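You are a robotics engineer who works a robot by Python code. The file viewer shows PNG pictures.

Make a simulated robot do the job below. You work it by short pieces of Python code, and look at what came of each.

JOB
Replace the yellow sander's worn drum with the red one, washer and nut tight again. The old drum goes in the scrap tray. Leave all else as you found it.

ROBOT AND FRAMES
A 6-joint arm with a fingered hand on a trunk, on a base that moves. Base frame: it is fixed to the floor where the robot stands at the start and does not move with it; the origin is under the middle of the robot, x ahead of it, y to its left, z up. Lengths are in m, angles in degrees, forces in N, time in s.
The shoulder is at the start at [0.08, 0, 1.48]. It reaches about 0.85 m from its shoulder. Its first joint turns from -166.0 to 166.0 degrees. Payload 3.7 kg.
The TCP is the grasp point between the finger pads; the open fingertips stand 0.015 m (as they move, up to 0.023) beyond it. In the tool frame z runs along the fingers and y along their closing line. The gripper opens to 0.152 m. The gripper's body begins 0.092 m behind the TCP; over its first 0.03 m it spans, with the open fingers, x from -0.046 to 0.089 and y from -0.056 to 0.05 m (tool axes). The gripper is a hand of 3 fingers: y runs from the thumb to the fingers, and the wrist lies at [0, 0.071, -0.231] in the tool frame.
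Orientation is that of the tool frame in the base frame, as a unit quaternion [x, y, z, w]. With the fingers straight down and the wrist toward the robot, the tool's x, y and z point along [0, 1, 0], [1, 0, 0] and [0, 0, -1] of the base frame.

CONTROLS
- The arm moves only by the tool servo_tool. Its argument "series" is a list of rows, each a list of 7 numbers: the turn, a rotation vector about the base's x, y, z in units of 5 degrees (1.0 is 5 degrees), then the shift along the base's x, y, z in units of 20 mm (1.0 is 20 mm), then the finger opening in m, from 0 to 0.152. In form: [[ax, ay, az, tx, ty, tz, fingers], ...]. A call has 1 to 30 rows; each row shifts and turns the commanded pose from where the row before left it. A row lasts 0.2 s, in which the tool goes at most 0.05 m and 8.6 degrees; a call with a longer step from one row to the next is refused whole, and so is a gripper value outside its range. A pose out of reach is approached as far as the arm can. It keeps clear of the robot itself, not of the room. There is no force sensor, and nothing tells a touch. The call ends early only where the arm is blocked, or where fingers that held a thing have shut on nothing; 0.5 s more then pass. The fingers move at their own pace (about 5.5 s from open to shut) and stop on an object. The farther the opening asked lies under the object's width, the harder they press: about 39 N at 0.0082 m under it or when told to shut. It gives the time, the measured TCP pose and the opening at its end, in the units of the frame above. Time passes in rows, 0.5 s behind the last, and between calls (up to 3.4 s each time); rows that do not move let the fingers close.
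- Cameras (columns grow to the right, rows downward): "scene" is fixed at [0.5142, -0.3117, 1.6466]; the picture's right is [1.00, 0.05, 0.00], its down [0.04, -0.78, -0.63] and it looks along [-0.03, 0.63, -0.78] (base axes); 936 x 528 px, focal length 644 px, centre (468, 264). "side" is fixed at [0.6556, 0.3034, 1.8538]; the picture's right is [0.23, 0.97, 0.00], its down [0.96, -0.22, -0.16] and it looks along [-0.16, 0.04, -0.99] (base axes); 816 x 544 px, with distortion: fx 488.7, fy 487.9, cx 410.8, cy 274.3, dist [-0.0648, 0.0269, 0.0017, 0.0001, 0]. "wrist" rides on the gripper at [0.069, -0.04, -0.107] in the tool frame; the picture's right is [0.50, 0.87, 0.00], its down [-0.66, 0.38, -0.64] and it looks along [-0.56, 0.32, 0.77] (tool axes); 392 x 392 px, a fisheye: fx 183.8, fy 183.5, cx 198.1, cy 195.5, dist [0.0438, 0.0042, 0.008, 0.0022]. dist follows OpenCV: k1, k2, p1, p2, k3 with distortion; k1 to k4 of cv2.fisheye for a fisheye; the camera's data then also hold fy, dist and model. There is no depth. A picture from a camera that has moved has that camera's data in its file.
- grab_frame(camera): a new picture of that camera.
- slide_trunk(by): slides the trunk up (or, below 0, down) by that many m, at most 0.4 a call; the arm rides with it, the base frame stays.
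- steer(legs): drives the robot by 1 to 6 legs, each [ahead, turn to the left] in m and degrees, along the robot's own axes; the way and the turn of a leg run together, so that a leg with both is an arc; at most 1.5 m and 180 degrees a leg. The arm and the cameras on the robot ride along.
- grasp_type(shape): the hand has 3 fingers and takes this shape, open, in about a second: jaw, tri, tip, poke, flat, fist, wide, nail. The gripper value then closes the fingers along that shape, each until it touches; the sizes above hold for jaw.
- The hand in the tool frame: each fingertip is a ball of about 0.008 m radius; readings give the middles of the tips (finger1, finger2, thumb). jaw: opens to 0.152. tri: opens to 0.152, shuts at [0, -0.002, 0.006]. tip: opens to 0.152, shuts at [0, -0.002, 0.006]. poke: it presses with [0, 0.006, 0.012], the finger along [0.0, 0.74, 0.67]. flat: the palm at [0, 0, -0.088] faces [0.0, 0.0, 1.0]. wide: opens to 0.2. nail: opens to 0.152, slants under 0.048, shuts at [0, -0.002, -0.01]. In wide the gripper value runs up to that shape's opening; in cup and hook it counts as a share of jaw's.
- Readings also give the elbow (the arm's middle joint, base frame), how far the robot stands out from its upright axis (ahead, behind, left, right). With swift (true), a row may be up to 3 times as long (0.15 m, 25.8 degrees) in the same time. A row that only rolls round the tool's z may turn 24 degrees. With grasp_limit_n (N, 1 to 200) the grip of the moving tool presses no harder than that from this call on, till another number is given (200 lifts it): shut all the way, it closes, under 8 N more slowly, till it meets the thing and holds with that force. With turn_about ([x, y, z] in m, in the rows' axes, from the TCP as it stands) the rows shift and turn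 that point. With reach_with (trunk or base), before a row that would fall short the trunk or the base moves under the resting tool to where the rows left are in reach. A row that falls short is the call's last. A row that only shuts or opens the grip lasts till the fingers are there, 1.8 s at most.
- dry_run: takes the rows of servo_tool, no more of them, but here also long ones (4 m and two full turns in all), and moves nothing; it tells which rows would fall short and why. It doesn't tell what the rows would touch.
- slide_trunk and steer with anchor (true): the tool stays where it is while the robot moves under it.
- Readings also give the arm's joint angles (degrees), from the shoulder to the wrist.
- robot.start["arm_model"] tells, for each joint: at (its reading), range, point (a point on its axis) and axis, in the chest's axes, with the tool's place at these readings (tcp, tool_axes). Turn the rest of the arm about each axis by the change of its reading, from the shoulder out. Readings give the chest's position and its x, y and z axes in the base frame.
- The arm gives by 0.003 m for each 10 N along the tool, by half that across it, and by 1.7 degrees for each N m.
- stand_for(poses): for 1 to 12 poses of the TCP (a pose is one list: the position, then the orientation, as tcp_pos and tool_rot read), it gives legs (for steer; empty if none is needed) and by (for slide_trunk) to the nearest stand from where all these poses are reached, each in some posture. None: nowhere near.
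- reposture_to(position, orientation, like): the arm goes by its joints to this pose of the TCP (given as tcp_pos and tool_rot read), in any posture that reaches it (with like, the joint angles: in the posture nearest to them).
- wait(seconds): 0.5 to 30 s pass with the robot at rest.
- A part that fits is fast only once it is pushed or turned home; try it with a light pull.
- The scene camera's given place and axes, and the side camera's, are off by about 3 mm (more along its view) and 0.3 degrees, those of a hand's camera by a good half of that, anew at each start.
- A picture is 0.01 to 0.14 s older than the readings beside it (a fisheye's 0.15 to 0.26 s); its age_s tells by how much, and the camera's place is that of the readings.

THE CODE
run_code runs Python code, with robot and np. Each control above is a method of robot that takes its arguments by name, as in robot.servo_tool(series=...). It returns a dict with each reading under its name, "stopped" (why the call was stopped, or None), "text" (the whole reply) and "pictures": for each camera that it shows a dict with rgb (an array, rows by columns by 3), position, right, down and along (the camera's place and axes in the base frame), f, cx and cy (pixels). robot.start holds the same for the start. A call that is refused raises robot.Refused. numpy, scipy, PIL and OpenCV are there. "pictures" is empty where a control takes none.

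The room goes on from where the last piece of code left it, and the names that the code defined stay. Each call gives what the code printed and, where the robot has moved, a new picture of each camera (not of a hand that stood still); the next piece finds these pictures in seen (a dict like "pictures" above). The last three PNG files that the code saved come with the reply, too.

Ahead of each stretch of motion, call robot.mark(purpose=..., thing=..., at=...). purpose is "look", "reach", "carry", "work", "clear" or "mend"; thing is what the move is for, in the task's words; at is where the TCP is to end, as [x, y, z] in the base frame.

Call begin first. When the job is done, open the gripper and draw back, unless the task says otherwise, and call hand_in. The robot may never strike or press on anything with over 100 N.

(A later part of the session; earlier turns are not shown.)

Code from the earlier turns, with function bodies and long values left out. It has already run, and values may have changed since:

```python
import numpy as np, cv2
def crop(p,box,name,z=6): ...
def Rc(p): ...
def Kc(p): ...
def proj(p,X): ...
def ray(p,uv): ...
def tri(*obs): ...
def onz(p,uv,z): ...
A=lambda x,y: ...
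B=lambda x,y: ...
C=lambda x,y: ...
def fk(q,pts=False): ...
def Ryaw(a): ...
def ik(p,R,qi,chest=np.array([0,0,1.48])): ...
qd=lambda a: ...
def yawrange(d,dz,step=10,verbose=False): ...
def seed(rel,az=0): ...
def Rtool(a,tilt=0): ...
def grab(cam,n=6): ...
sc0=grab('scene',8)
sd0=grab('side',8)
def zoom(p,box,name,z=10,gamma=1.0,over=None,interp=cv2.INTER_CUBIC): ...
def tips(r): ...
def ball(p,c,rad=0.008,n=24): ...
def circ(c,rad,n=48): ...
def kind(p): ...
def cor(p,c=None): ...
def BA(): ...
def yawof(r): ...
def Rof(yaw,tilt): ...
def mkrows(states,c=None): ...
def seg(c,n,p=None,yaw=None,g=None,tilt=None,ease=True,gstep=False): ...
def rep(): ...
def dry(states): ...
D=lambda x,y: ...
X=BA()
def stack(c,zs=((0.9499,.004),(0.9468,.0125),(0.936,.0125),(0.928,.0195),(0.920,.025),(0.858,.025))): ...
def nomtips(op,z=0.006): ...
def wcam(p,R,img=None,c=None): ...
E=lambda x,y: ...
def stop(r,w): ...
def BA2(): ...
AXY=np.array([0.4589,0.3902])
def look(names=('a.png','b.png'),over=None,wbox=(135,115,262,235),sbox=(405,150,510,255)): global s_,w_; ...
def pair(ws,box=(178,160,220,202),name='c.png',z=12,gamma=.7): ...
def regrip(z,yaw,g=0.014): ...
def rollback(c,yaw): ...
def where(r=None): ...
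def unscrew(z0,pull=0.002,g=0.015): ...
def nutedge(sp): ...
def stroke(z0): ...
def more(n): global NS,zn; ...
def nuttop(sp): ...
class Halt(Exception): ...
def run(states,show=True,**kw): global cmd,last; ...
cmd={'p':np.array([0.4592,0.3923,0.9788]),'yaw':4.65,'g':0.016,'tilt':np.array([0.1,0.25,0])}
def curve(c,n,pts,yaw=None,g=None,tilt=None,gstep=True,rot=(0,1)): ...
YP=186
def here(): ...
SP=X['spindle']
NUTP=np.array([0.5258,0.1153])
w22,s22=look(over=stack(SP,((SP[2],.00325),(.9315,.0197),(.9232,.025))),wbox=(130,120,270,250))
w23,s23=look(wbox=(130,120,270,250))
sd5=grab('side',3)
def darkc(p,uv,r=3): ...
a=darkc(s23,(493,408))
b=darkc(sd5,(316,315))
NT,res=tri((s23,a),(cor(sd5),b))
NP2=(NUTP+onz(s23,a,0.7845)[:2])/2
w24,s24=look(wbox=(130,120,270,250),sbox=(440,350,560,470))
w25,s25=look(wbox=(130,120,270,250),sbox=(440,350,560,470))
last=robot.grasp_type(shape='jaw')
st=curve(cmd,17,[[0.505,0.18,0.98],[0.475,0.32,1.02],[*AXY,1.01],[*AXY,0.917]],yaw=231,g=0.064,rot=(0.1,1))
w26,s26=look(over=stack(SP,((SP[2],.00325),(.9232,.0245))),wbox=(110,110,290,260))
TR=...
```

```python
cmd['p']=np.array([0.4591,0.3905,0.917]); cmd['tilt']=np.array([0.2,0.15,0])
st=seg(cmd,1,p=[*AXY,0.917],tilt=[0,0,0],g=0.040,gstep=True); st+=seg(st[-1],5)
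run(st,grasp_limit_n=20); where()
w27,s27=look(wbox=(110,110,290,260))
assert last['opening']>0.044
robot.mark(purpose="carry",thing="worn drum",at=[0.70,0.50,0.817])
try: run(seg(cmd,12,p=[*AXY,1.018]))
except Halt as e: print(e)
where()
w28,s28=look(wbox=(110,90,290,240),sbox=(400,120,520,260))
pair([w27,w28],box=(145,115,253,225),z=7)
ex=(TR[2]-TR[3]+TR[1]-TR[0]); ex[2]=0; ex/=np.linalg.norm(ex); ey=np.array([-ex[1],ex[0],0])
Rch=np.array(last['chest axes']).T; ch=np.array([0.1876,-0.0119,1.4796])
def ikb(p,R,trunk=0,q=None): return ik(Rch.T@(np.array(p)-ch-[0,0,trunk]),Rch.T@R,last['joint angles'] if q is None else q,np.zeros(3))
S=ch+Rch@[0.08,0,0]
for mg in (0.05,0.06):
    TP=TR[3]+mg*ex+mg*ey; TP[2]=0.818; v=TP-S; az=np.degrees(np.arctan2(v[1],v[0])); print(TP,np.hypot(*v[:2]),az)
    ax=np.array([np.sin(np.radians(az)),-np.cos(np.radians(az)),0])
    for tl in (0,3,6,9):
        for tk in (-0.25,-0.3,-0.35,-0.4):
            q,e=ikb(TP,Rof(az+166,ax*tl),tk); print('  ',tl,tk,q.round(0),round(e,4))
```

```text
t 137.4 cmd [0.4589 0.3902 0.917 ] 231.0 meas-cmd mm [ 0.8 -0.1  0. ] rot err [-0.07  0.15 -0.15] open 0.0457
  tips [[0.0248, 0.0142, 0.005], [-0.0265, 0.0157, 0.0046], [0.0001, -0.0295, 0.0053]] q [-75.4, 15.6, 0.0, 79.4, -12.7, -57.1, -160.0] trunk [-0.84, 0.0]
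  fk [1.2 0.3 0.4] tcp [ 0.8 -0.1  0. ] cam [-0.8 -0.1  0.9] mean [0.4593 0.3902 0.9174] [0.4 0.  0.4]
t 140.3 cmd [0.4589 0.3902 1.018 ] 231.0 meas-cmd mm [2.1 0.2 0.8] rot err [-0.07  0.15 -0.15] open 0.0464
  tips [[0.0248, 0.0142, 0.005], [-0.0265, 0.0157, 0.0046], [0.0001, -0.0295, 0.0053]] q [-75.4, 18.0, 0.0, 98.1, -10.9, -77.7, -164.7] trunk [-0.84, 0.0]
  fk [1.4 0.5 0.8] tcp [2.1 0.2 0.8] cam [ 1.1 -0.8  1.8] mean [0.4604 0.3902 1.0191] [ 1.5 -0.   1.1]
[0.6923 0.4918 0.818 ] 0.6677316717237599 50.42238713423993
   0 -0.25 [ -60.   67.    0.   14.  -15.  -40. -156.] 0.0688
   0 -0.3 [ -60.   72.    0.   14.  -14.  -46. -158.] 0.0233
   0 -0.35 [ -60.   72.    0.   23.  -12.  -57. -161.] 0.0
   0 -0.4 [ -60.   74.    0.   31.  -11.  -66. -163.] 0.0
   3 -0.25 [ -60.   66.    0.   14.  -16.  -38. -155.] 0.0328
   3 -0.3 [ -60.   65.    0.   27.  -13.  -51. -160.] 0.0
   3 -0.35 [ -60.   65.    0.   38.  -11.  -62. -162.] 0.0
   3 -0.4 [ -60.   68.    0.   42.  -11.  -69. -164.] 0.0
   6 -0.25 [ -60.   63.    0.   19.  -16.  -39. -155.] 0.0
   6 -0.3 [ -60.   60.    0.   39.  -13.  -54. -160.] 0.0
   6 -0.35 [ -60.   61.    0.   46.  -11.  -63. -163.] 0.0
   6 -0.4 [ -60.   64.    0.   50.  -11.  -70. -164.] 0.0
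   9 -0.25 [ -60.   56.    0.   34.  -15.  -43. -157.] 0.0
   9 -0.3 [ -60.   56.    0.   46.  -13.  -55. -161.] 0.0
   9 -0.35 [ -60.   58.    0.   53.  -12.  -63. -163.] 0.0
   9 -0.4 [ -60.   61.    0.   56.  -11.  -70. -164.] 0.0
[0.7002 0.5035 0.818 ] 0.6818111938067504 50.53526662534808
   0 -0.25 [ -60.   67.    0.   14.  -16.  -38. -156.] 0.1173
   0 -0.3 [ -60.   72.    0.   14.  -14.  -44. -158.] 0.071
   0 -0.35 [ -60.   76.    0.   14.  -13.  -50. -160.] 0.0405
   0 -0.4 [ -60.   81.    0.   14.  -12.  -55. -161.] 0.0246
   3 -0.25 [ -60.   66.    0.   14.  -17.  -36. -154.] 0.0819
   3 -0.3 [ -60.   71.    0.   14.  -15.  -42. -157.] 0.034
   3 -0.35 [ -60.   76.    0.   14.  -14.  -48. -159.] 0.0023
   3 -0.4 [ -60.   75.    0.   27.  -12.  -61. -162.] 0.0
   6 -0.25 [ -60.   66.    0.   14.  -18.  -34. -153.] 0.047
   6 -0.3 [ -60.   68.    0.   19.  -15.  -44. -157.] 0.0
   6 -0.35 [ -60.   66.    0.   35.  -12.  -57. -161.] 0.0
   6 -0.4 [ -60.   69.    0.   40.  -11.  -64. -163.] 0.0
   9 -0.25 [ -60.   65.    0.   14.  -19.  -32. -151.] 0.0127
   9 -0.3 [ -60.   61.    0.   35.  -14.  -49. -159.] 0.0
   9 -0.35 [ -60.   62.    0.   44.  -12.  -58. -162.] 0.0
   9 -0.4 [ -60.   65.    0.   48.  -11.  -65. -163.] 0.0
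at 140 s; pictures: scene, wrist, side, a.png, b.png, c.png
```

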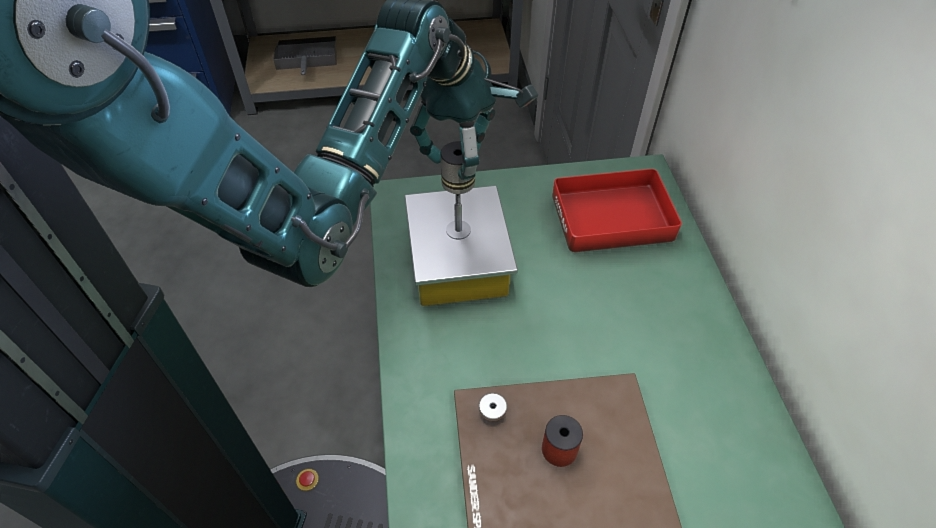

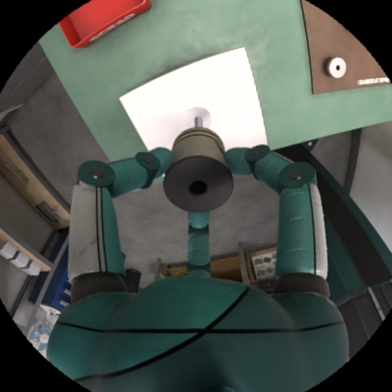

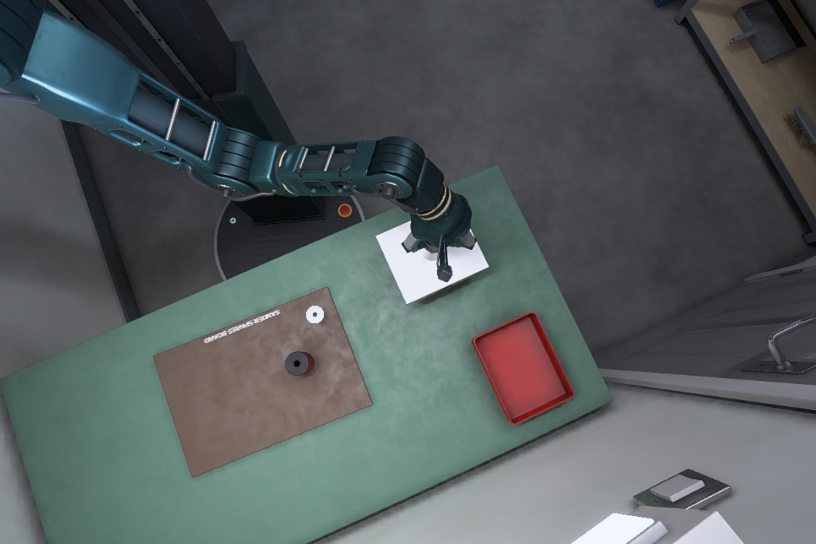

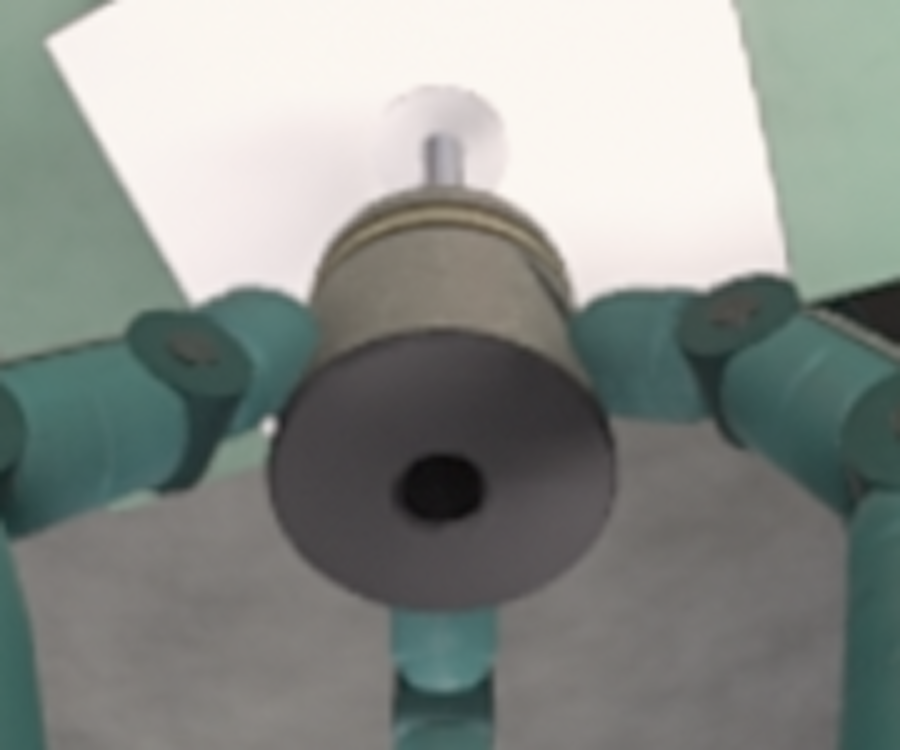

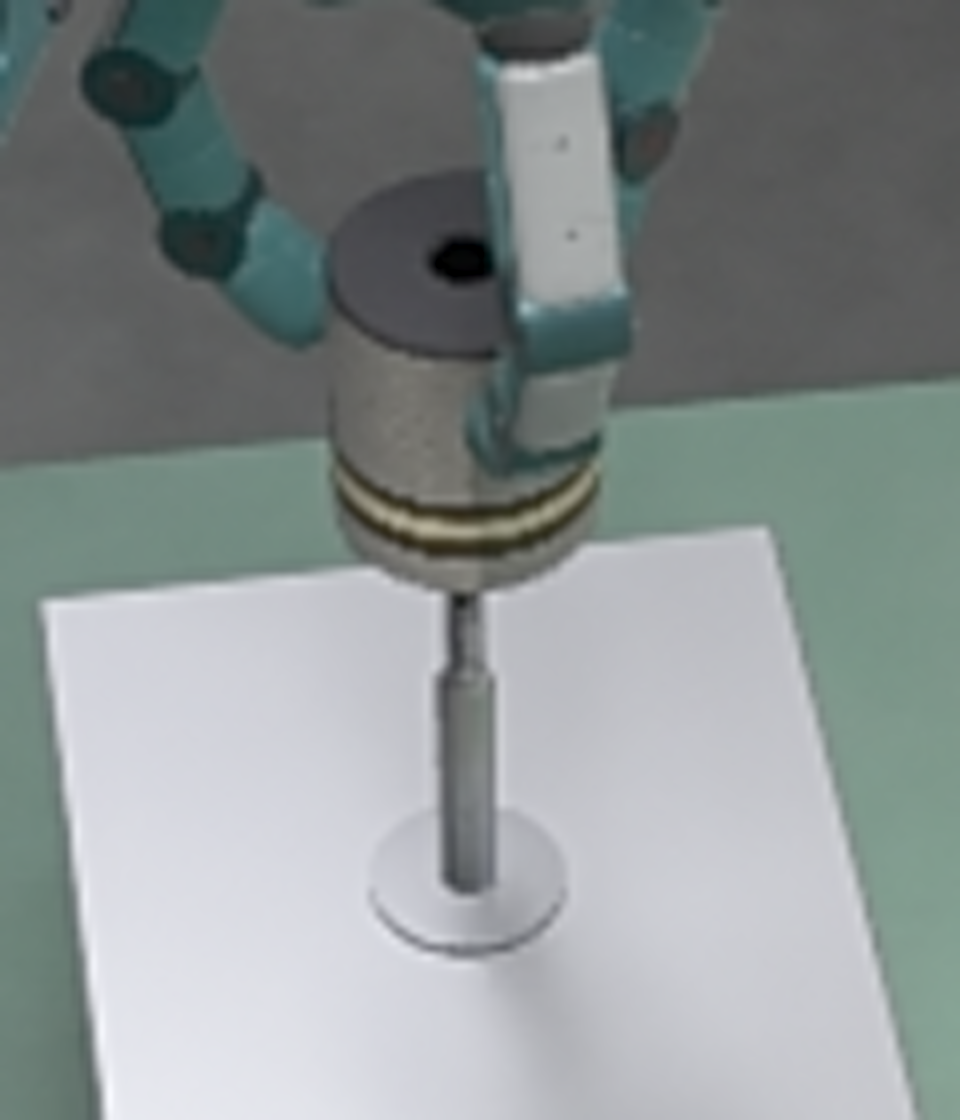

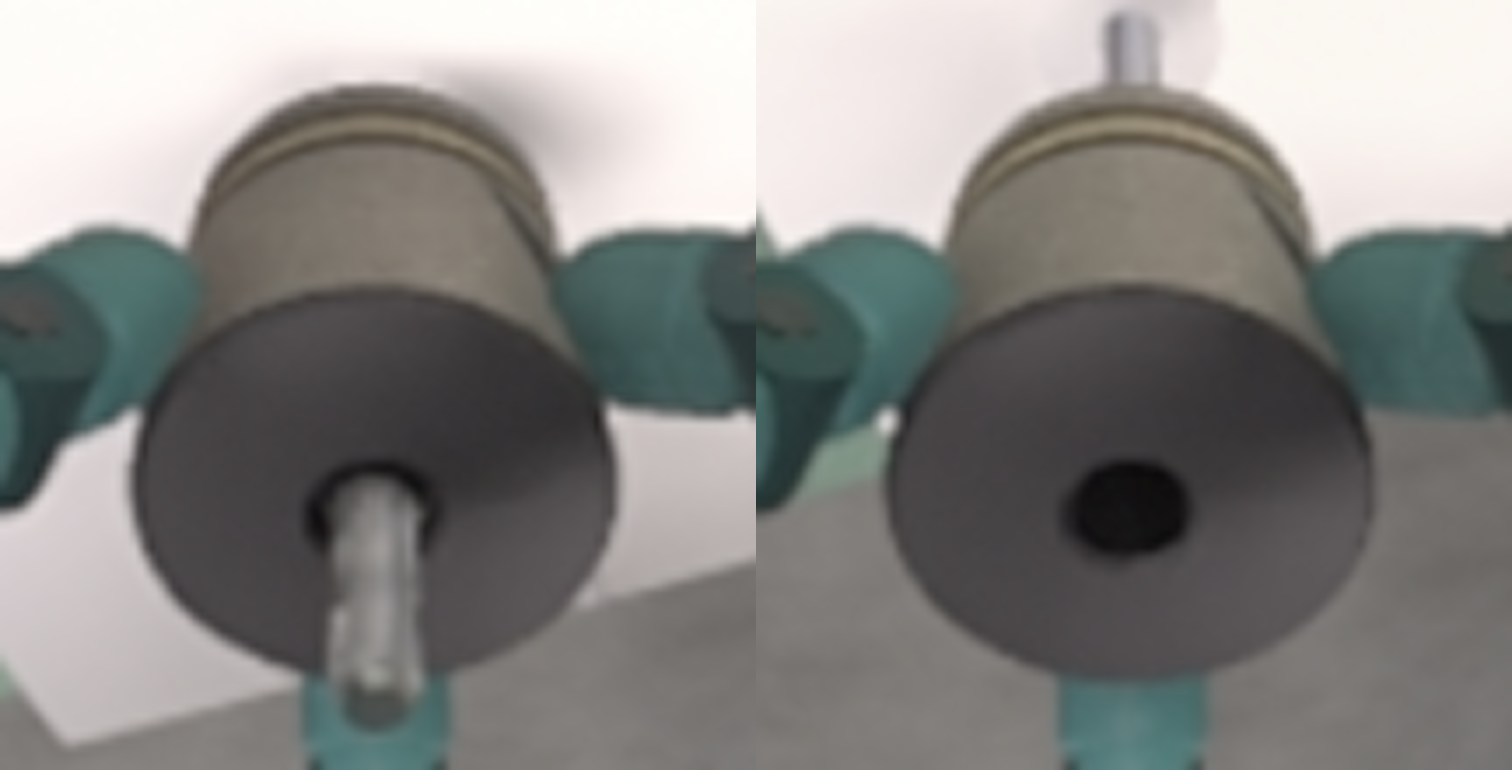

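```python
TP=TR[3]+0.053*ex+0.053*ey; TP[2]=0.818; v=TP-S; az=np.degrees(np.arctan2(v[1],v[0]))
ax=np.array([np.sin(np.radians(az)),-np.cos(np.radians(az)),0]); TK=-0.32; TL=3.5
q,e=ikb(TP-[0,0,.004],Rof(az+166,ax*TL),TK); print(TP,q.round(0),e)
assert e<1e-4 and q[3]>22
print([ (ch+[0,0,TK]+Rch@p).round(3) for p in fk(q,True)[2]])
robot.mark(purpose="carry",thing="worn drum",at=[float(x) for x in TP])
st=curve(cmd,13,[[0.53,0.42,1.09],[TP[0],TP[1],0.833-TK]],yaw=az+166,tilt=ax*TL)
run(st); where()
last=robot.slide_trunk(by=TK); print(last['text'])
cmd['p']=cmd['p']+[0,0,TK]; where()
w29,s29=look(wbox=(0,0,392,392),sbox=(520,130,700,280))
```

```text
[0.6946 0.4953 0.818 ] [ -60.   66.    0.   28.  -13.  -53. -160.] 3.6950994245918847e-13
[array([ 0.267, -0.023,  1.258]), array([ 0.267, -0.023,  1.16 ]), array([0.467, 0.234, 1.054]), array([0.52 , 0.303, 1.025]), array([0.629, 0.443, 1.04 ]), array([0.667, 0.472, 0.989])]
t 143.5 cmd [0.6946 0.4953 1.153 ] 216.5 meas-cmd mm [1.4 0.2 0.6] rot err [ 0.01 -0.03 -0.1 ] open 0.0464
  tips [[0.0248, 0.0142, 0.005], [-0.0265, 0.0157, 0.0046], [0.0001, -0.0295, 0.0053]] q [-60.0, 66.5, 0.0, 32.0, -12.1, -56.6, -161.3] trunk [-0.84, 0.0]
  fk [1.4 0.8 0.8] tcp [1.4 0.2 0.6] cam [ 1.1 -0.1  0.9] mean [0.6959 0.4956 1.1538] [1.3 0.3 0.8]
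clock: 148.0
tcp_pos: [0.6959, 0.4961, 0.8338]
tool_rot: [0.892, -0.45, 0.007, -0.03]
opening: 0.0462
shape: jaw
fingertips: [[0.0248, 0.0142, 0.005], [-0.0265, 0.0157, 0.0046], [0.0001, -0.0295, 0.0053]]
joint angles: [-60.0, 66.3, 0.0, 32.4, -12.0, -56.9, -161.3]
elbow: [0.4657, 0.2354, 1.0542]
trunk travel left (down, up): [-0.52, 0.32]
robot x, y, heading: [0.1857, -0.0148, -7.7]
stands out: [0.536, 0.268, 0.63, 0.304]
chest position: [0.1868, -0.0128, 1.1602]
chest axes: [[0.9905, -0.1376, -0.0001], [0.1376, 0.9905, -0.0003], [0.0001, 0.0003, 1.0]]
  fk [-0.3 -0.8  1. ] tcp [1.3 0.8 0.8] cam [ 0.5 -0.8  1.1] mean [0.6951 0.495  0.834 ] [ 0.5 -0.3  1. ]
at 148 s; pictures: scene, wrist, side, a.png, b.png
```

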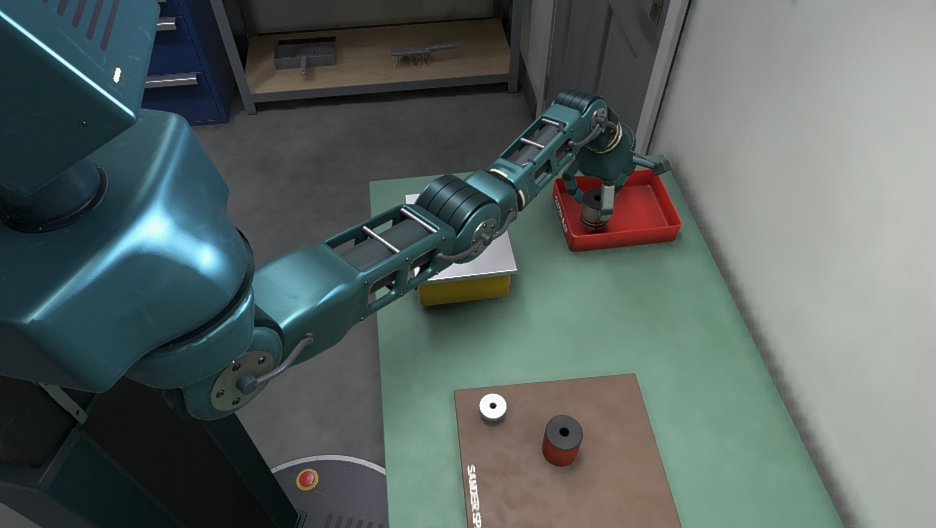

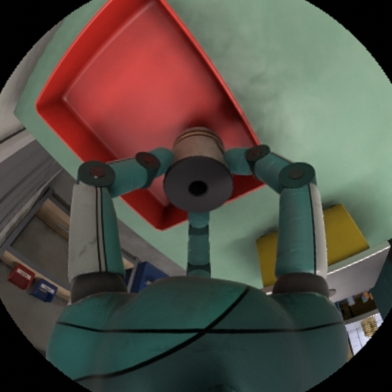

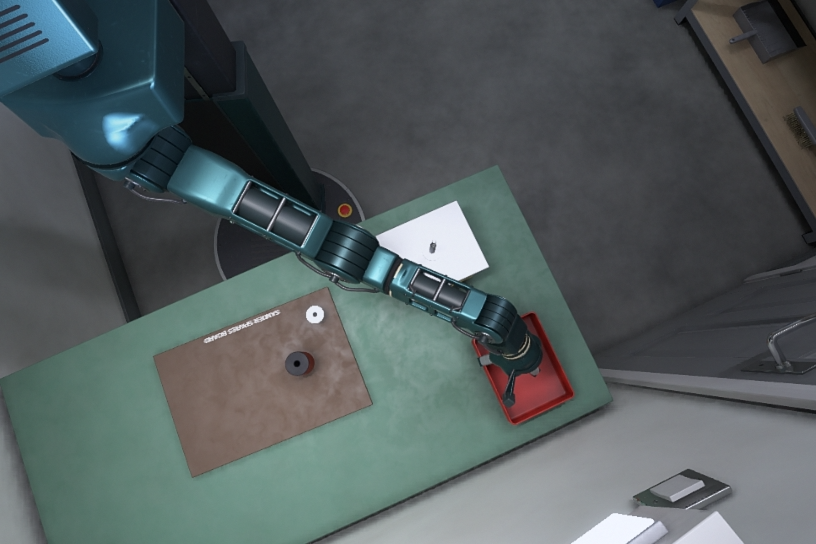

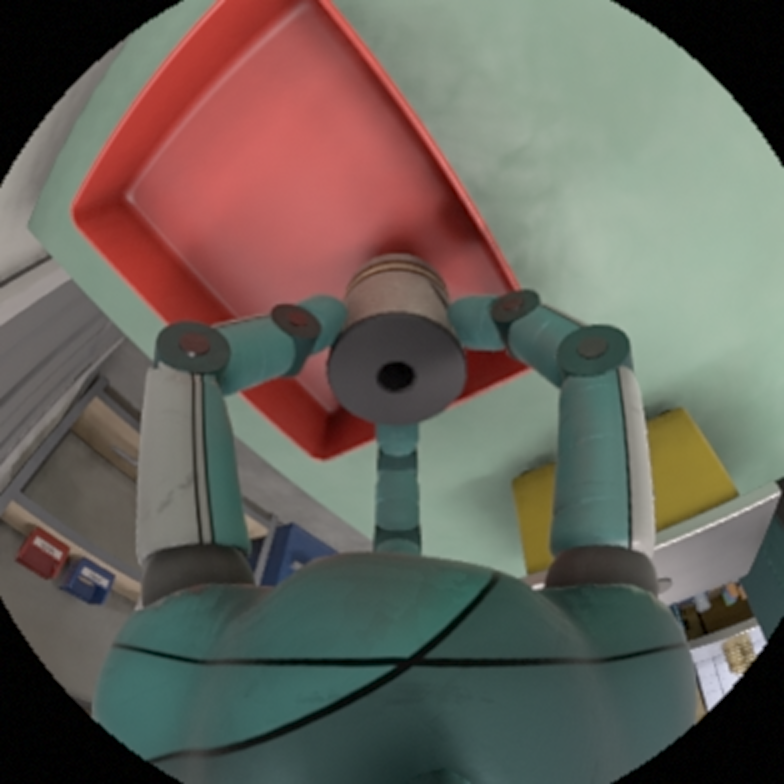

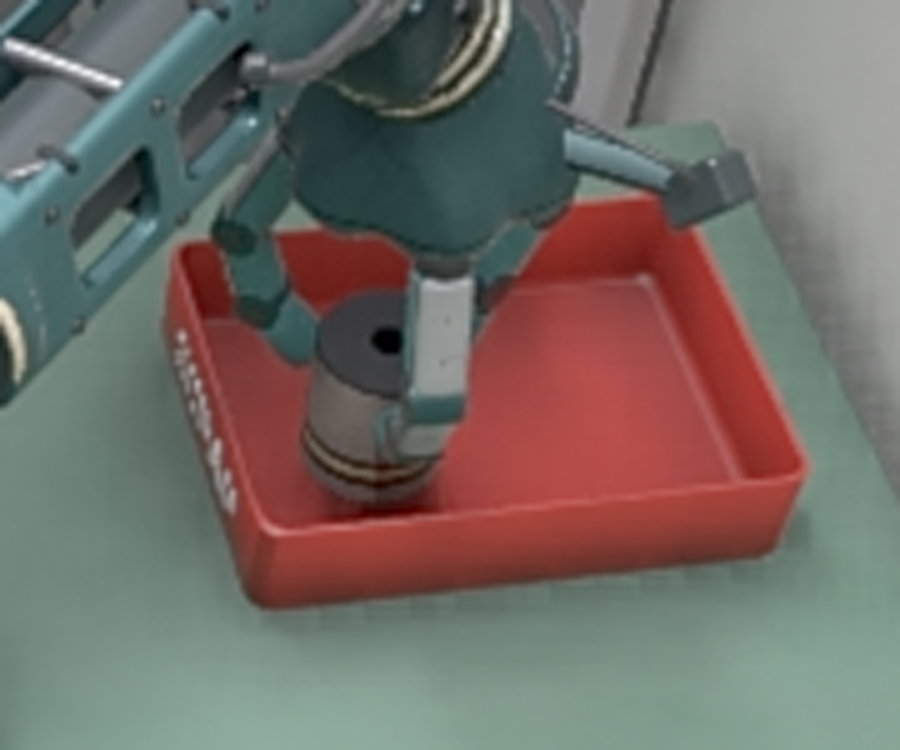

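```python
FL,res=tri((w29,(130/2,197/2)),(s29,(520+648/5,130+275/5))); print(FL,res)
cmd['p']=cmd['p']+[0.0005,0,0.0008]
p=cmd['p'].copy(); p[2]=0.8185
try: run(seg(cmd,4,p=p))
except Halt as e: print(e)
where()
w30,s30=look(wbox=(100,80,300,260),sbox=(550,160,650,260))
pair([w29,w30],box=(145,115,253,225),z=7)
```

```text
[0.8075 0.5972 0.7792] [array([-0.24, -0.82]), array([-0.45, -0.09])]
t 149.3 cmd [0.6951 0.4953 0.8185] 216.5 meas-cmd mm [0.3 1.1 0.6] rot err [ 0.01 -0.04  0.  ] open 0.0463
  tips [[0.0248, 0.0142, 0.005], [-0.0265, 0.0157, 0.0046], [0.0001, -0.0295, 0.0053]] q [-60.0, 66.7, 0.0, 28.2, -12.6, -53.1, -160.3] trunk [-0.52, 0.32]
  fk [-0.2 -0.2  0.4] tcp [0.3 1.1 0.6] cam [-0.6  0.  -0. ] mean [0.695  0.4956 0.8188] [-0.2  0.3  0.3]
at 149 s; pictures: scene, wrist, side, a.png, b.png, c.png
```

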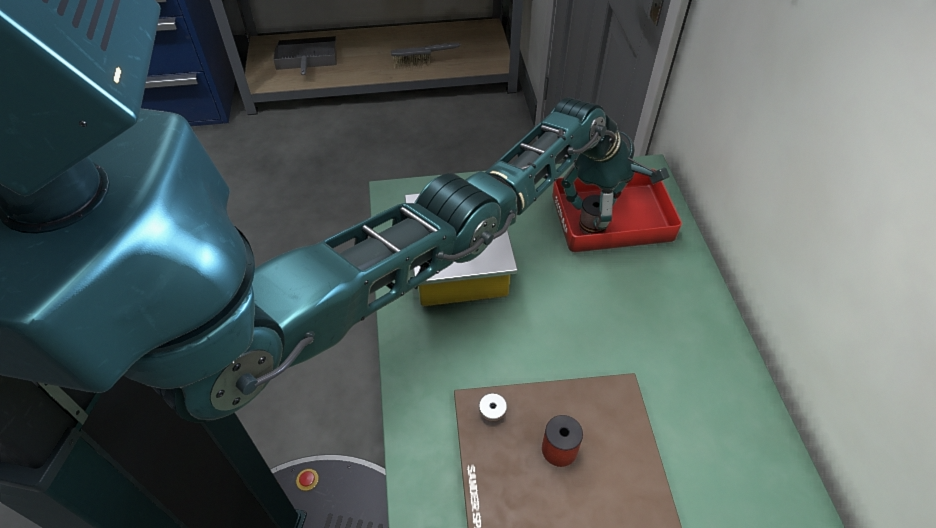

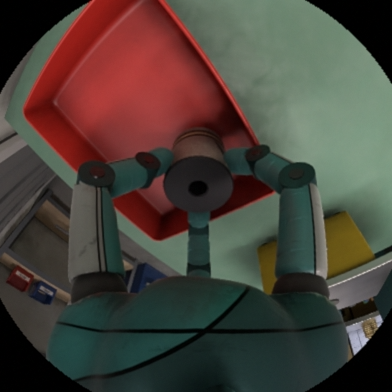

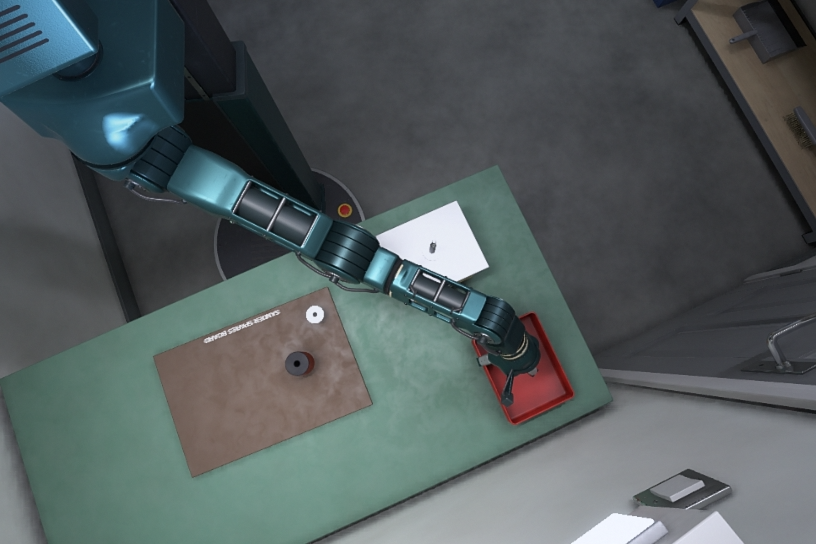

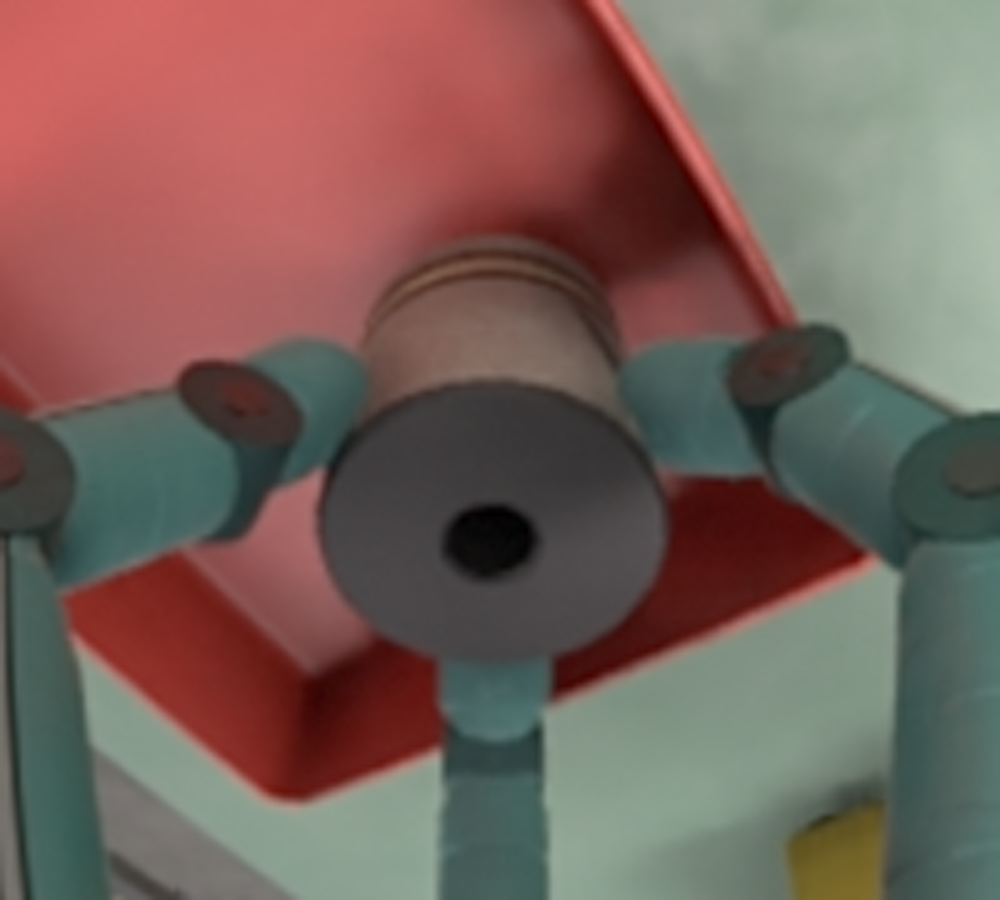

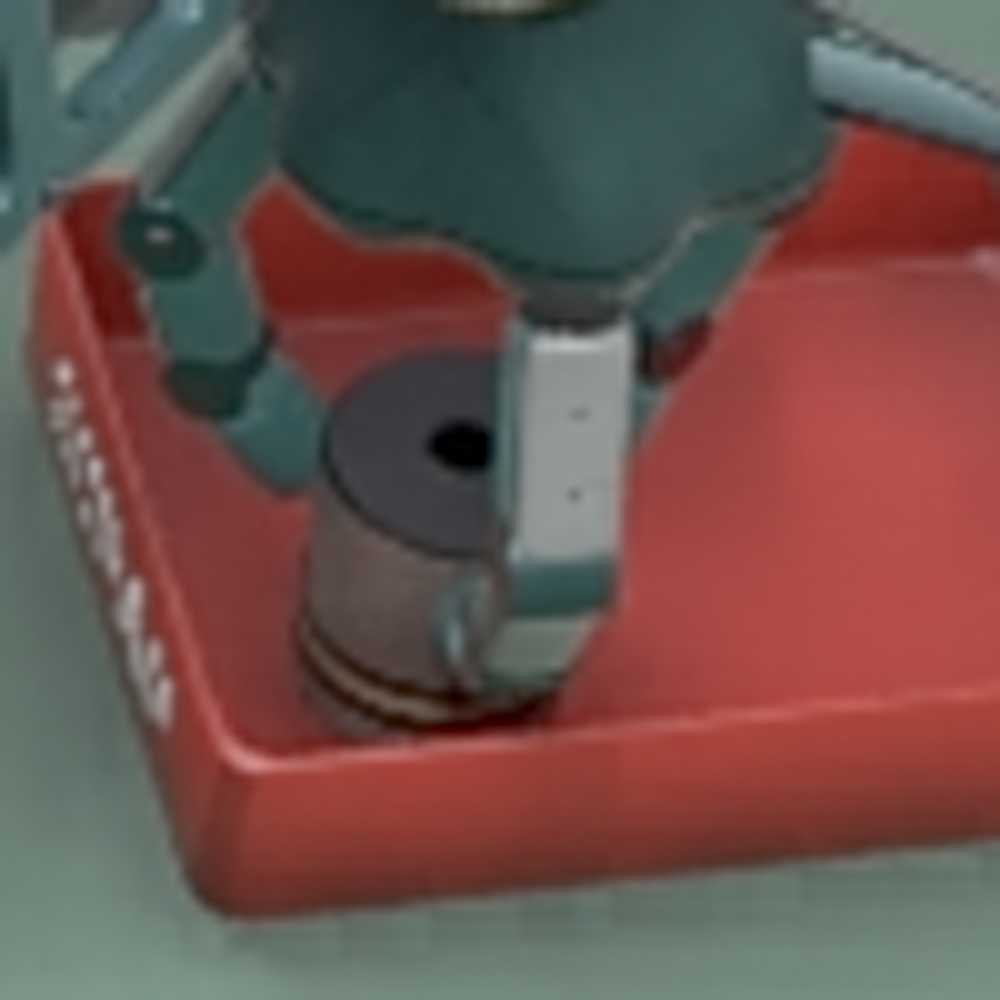

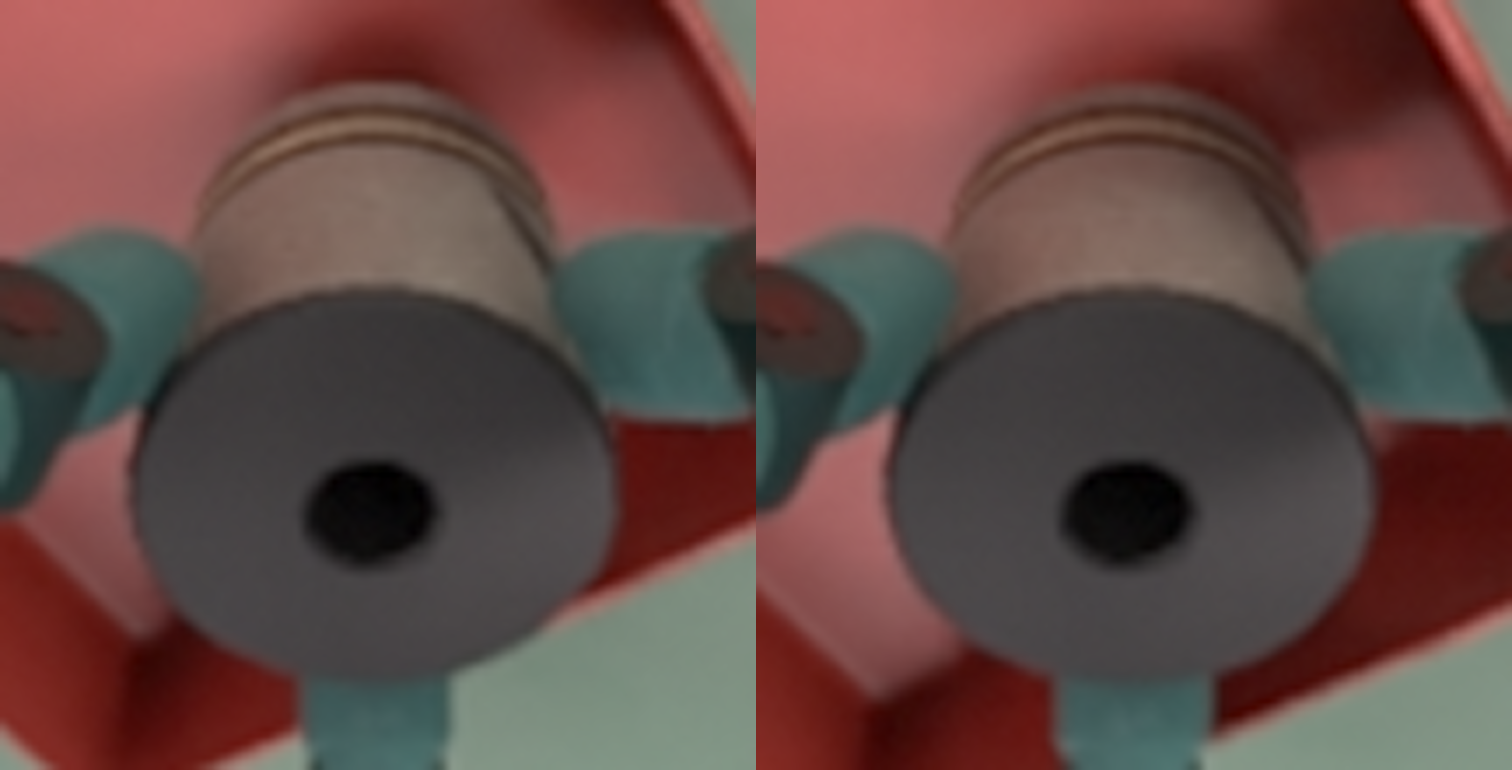

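```python
p=cmd['p'].copy(); p[2]=0.8165
st=seg(cmd,1,p=p); st+=seg(st[-1],1); st+=seg(st[-1],1,g=0.064,gstep=True)
run(st); where()
w31,s31=look(wbox=(100,80,300,260),sbox=(550,160,650,260))
assert np.linalg.norm(np.array(last['fingertips'])[:,:2],axis=1).min()>0.037
robot.mark(purpose="clear",thing="worn drum",at=[0.695,0.495,1.017])
last=robot.slide_trunk(by=0.20); cmd['p']=cmd['p']+[0,0,0.20]; assert not last['stopped']; where()
RD=X['red']; YR=180
robot.mark(purpose="reach",thing="red drum",at=[float(RD[0]),float(RD[1]),0.818])
st=curve(cmd,19,[[0.66,0.30,1.0],[RD[0],RD[1],0.96],[RD[0],RD[1],0.845]],yaw=YR,tilt=[0,0,0],g=0.066,rot=(0,.85))
q=np.array(last['joint angles'])
for s_ in st:
    q,e=ikb(s_['p'],Rof(s_['yaw'],s_['tilt']),-0.12,q); print(s_['p'].round(3),q.round(0),round(e,4),(ch+[0,0,-.12]+Rch@fk(q,True)[2][2]).round(3))
dry(st)
pair([w30,w31],box=(145,115,253,225),z=7)
```

```text
t 150.9 cmd [0.6951 0.4953 0.8165] 216.5 meas-cmd mm [-0.1  0.  -1.7] rot err [ 0.01 -0.04  0.  ] open 0.0658
  tips [[0.0337, 0.0203, 0.0053], [-0.0338, 0.02, 0.0063], [0.0001, -0.0421, 0.0063]] q [-60.0, 66.5, 0.0, 28.1, -12.7, -52.8, -160.3] trunk [-0.52, 0.32]
  fk [-0.3 -0.9  0. ] tcp [-0.1  0.  -1.7] cam [-1.1 -0.2  0. ] mean [0.6946 0.4949 0.816 ] [-0.5 -0.3 -0.5]
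  fk [ 1.   0.6 -1.5] tcp [ 0.3  1.2 -0.5] cam [-0.5 -0.2 -1. ] mean [0.6954 0.4958 1.0155] [ 0.3  0.5 -1. ]
[0.694 0.491 1.016] [ -60.   64.    0.   33.  -12.  -55. -161.] 0.0 [0.466 0.231 1.244]
[0.692 0.48  1.015] [ -59.   61.    0.   41.  -12.  -60. -161.] 0.0 [0.462 0.223 1.222]
[0.689 0.463 1.014] [ -59.   56.    0.   51.  -12.  -65. -161.] 0.0 [0.458 0.212 1.198]
[0.685 0.439 1.011] [ -58.   51.    0.   60.  -13.  -71. -161.] 0.0 [0.452 0.198 1.174]
[0.68  0.412 1.008] [ -57.   47.    0.   70.  -13.  -76. -160.] 0.0 [0.446 0.182 1.151]
[0.675 0.38  1.004] [ -55.   42.    0.   78.  -14.  -80. -160.] 0.0 [0.439 0.164 1.129]
[0.669 0.345 0.999] [ -53.   37.    0.   87.  -15.  -85. -160.] 0.0 [0.432 0.144 1.11 ]
[0.662 0.309 0.993] [ -51.   33.    0.   94.  -15.  -88. -160.] 0.0 [0.423 0.124 1.092]
[0.656 0.271 0.985] [ -49.   28.    0.  101.  -16.  -91. -160.] 0.0 [0.413 0.102 1.076]
[0.649 0.234 0.975] [ -46.   24.    0.  107.  -16.  -92. -160.] 0.0 [0.401 0.081 1.062]
[0.643 0.197 0.964] [ -42.   19.    0.  111.  -16.  -93. -161.] 0.0 [0.388 0.059 1.05 ]
[0.637 0.162 0.951] [ -39.   15.    0.  115.  -15.  -92. -161.] 0.0 [0.373 0.04  1.04 ]
[0.631 0.131 0.935] [ -35.   11.    0.  117.  -15.  -90. -162.] 0.0 [0.357 0.023 1.032]
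[0.627 0.105 0.917] [ -31.    8.    0.  117.  -14.  -87. -162.] 0.0 [0.341 0.009 1.026]
[0.623 0.085 0.897] [ -28.    5.    0.  116.  -13.  -83. -163.] 0.0 [ 0.326 -0.001  1.022]
[0.621 0.073 0.877] [ -27.    3.    0.  114.  -12.  -79. -163.] 0.0 [ 0.315 -0.007  1.02 ]
[0.62  0.067 0.86 ] [ -26.    1.    0.  112.  -12.  -75. -163.] 0.0 [ 0.308 -0.01   1.019]
[0.62  0.066 0.849] [ -25.    1.    0.  110.  -12.  -73. -163.] 0.0 [ 0.304 -0.011  1.019]
[0.62  0.066 0.845] [ -25.    1.    0.  109.  -12.  -72. -163.] 0.0 [ 0.303 -0.012  1.019]
every row is in reach
at 154 s; pictures: scene, wrist, side, a.png, b.png, c.png
```

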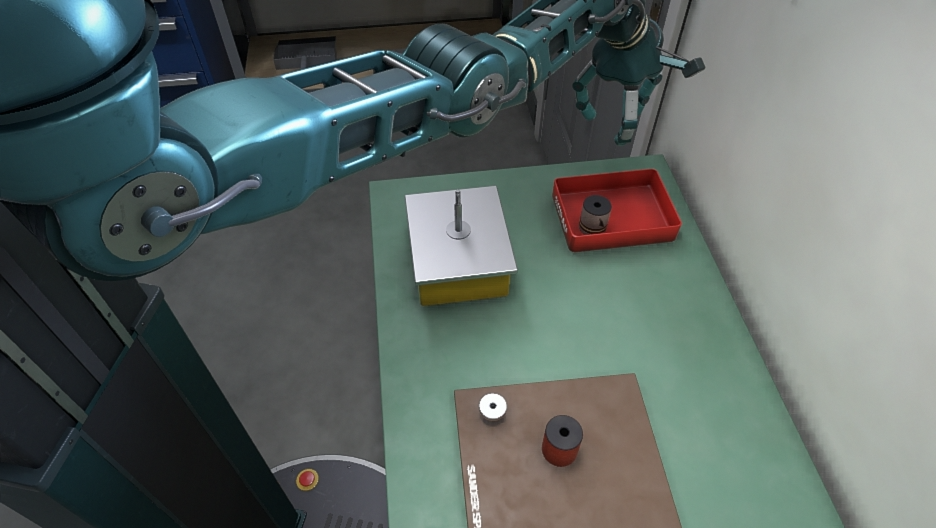

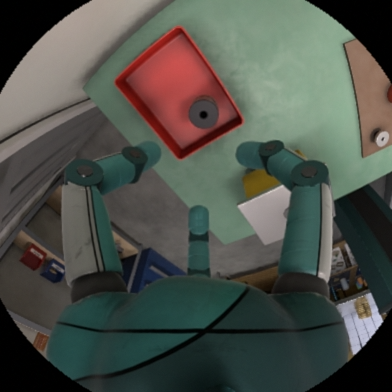

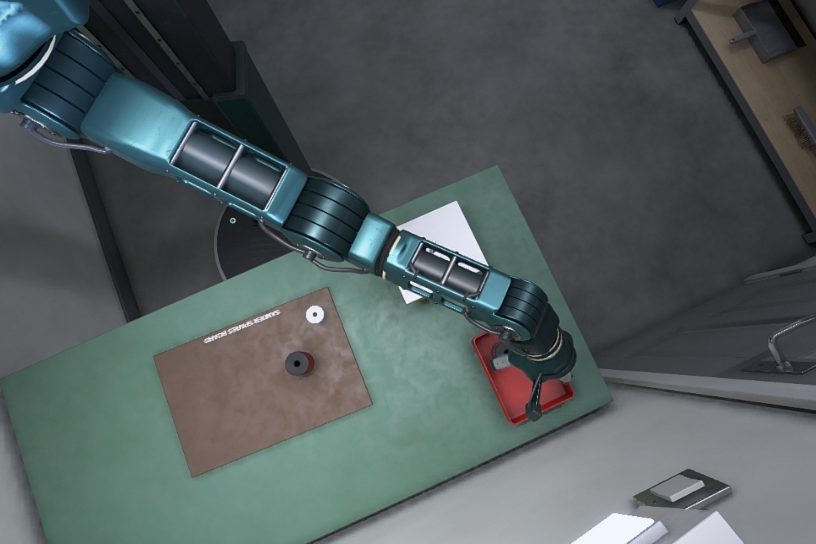

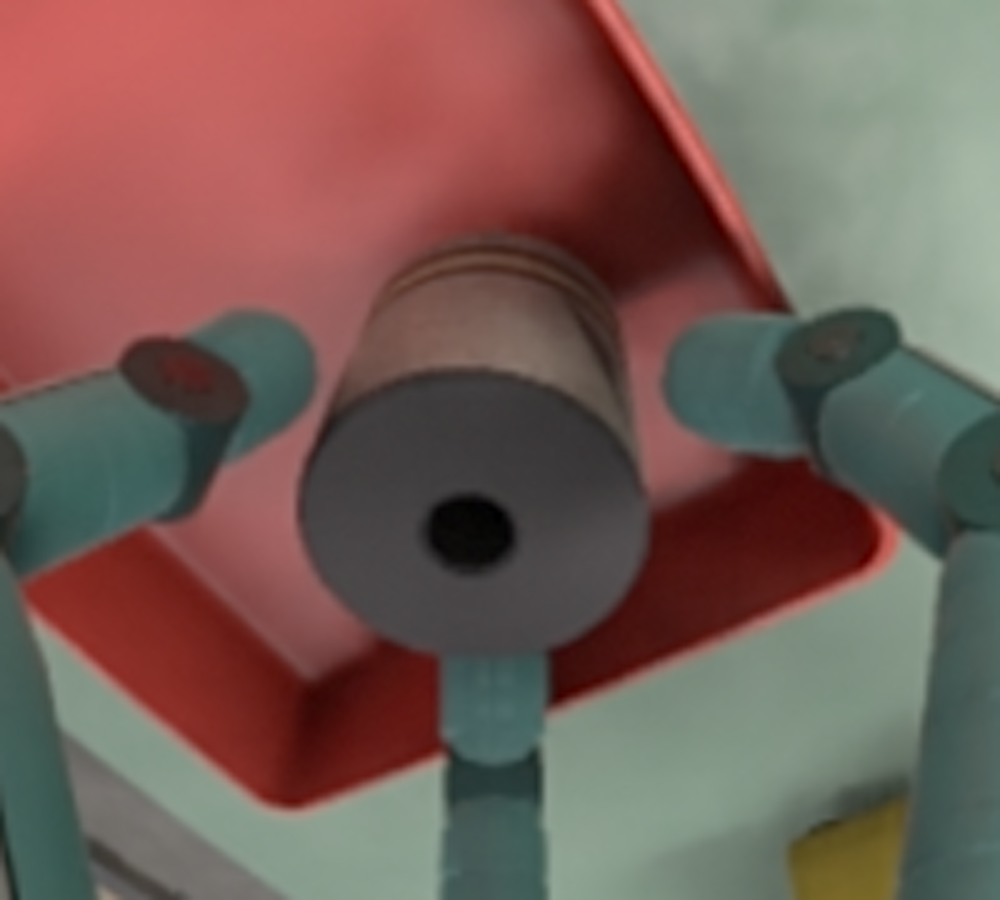

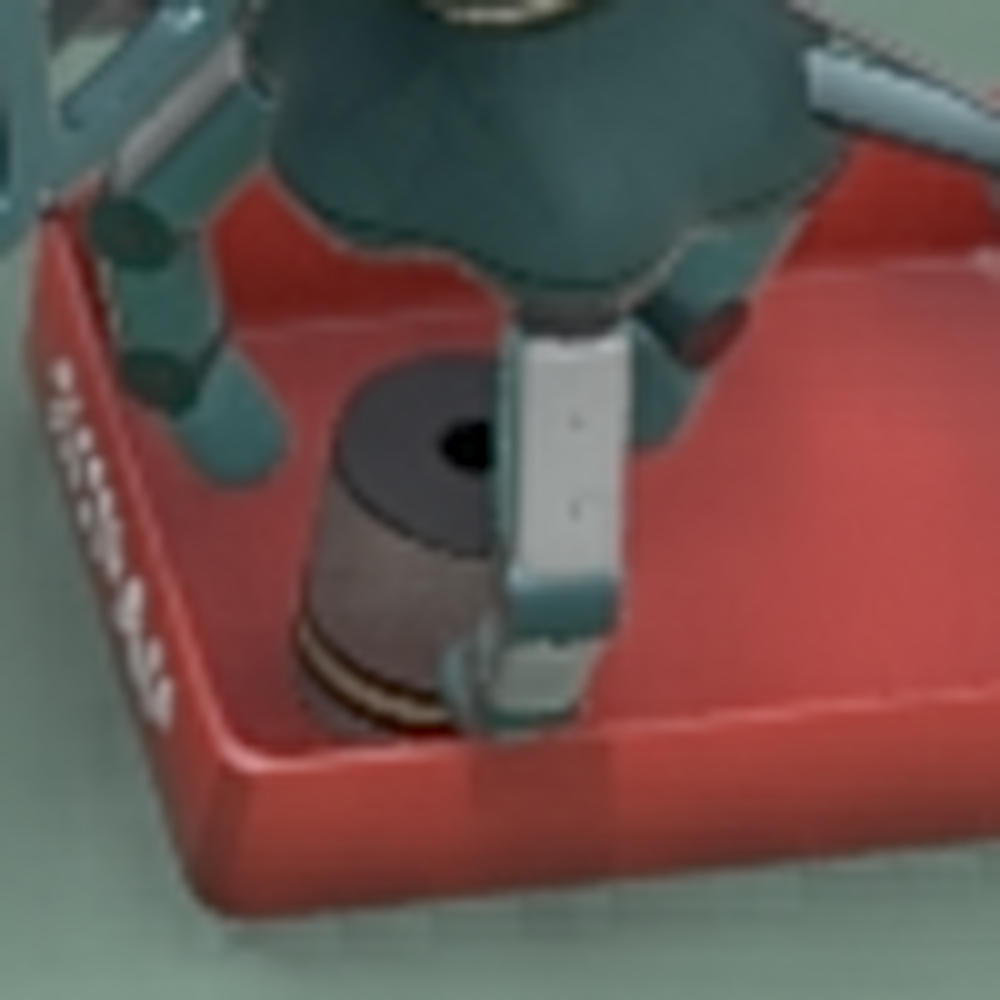

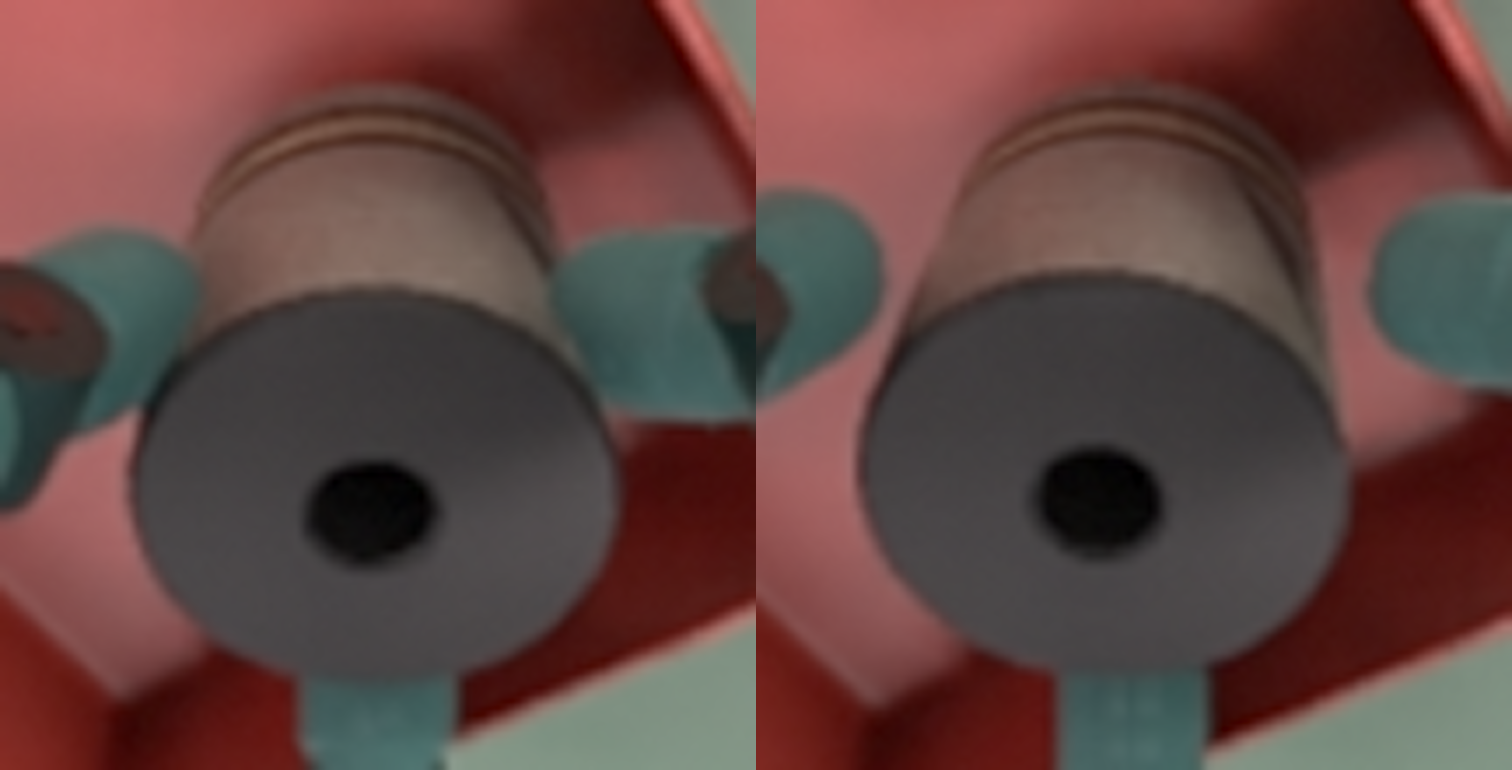

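```python
st=curve(cmd,20,[[0.66,0.30,1.0],[RD[0],RD[1]+.02,0.98],[RD[0],RD[1],0.91],[RD[0],RD[1],0.821]],yaw=YR,tilt=[0,0,0],g=0.068,rot=(0,.85))
print(np.array([s_['p'] for s_ in st])[-7:])
run(st); m=where()
w32,s32=look(over=[circ(RD,.025),circ(RD,.00635)],wbox=(110,110,290,260),sbox=(500,370,630,490))
pair([w26,w32],box=(145,115,253,225),z=7)
def holec(w,uv,r=12,th=None):
    x0,y0=int(uv[0])-r,int(uv[1])-r; g=w['fl'][y0:y0+2*r+1,x0:x0+2*r+1].mean(2); th=(np.median(g)+g.min())/2
    G=cv2.resize(g.astype(np.float32),None,fx=8,fy=8,interpolation=cv2.INTER_CUBIC)<th; yy,xx=np.nonzero(G)
    return np.array([x0+(xx.mean()+.5)/8,y0+(yy.mean()+.5)/8])
print(holec(w28,(198,187)),holec(w32,(198,187)))
```

```text
[[0.6225 0.0873 0.9353]
 [0.6207 0.0734 0.9059]
 [0.6202 0.0682 0.8778]
 [0.62   0.0664 0.8542]
 [0.62   0.0659 0.8363]
 [0.62   0.0658 0.825 ]
 [0.62   0.0658 0.821 ]]
t 158.1 cmd [0.62   0.0658 0.821 ] 180.0 meas-cmd mm [ 1.3  0.4 -1.5] rot err [0.08 0.08 0.  ] open 0.069
  tips [[0.035, 0.0205, 0.0066], [-0.0364, 0.0204, 0.0055], [0.0004, -0.0424, 0.0062]] q [-25.2, -0.1, 0.0, 104.8, -11.9, -66.6, -161.8] trunk [-0.72, 0.12]
  fk [ 0.2 -0.9 -1.4] tcp [ 1.3  0.4 -1.5] cam [-0.9 -1.  -0.7] mean [0.6202 0.0653 0.8198] [ 0.2 -0.5 -1.2]
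[198.2545 187.6442] [197.4127 183.5662]
at 158 s; pictures: scene, wrist, side, a.png, b.png, c.png
```

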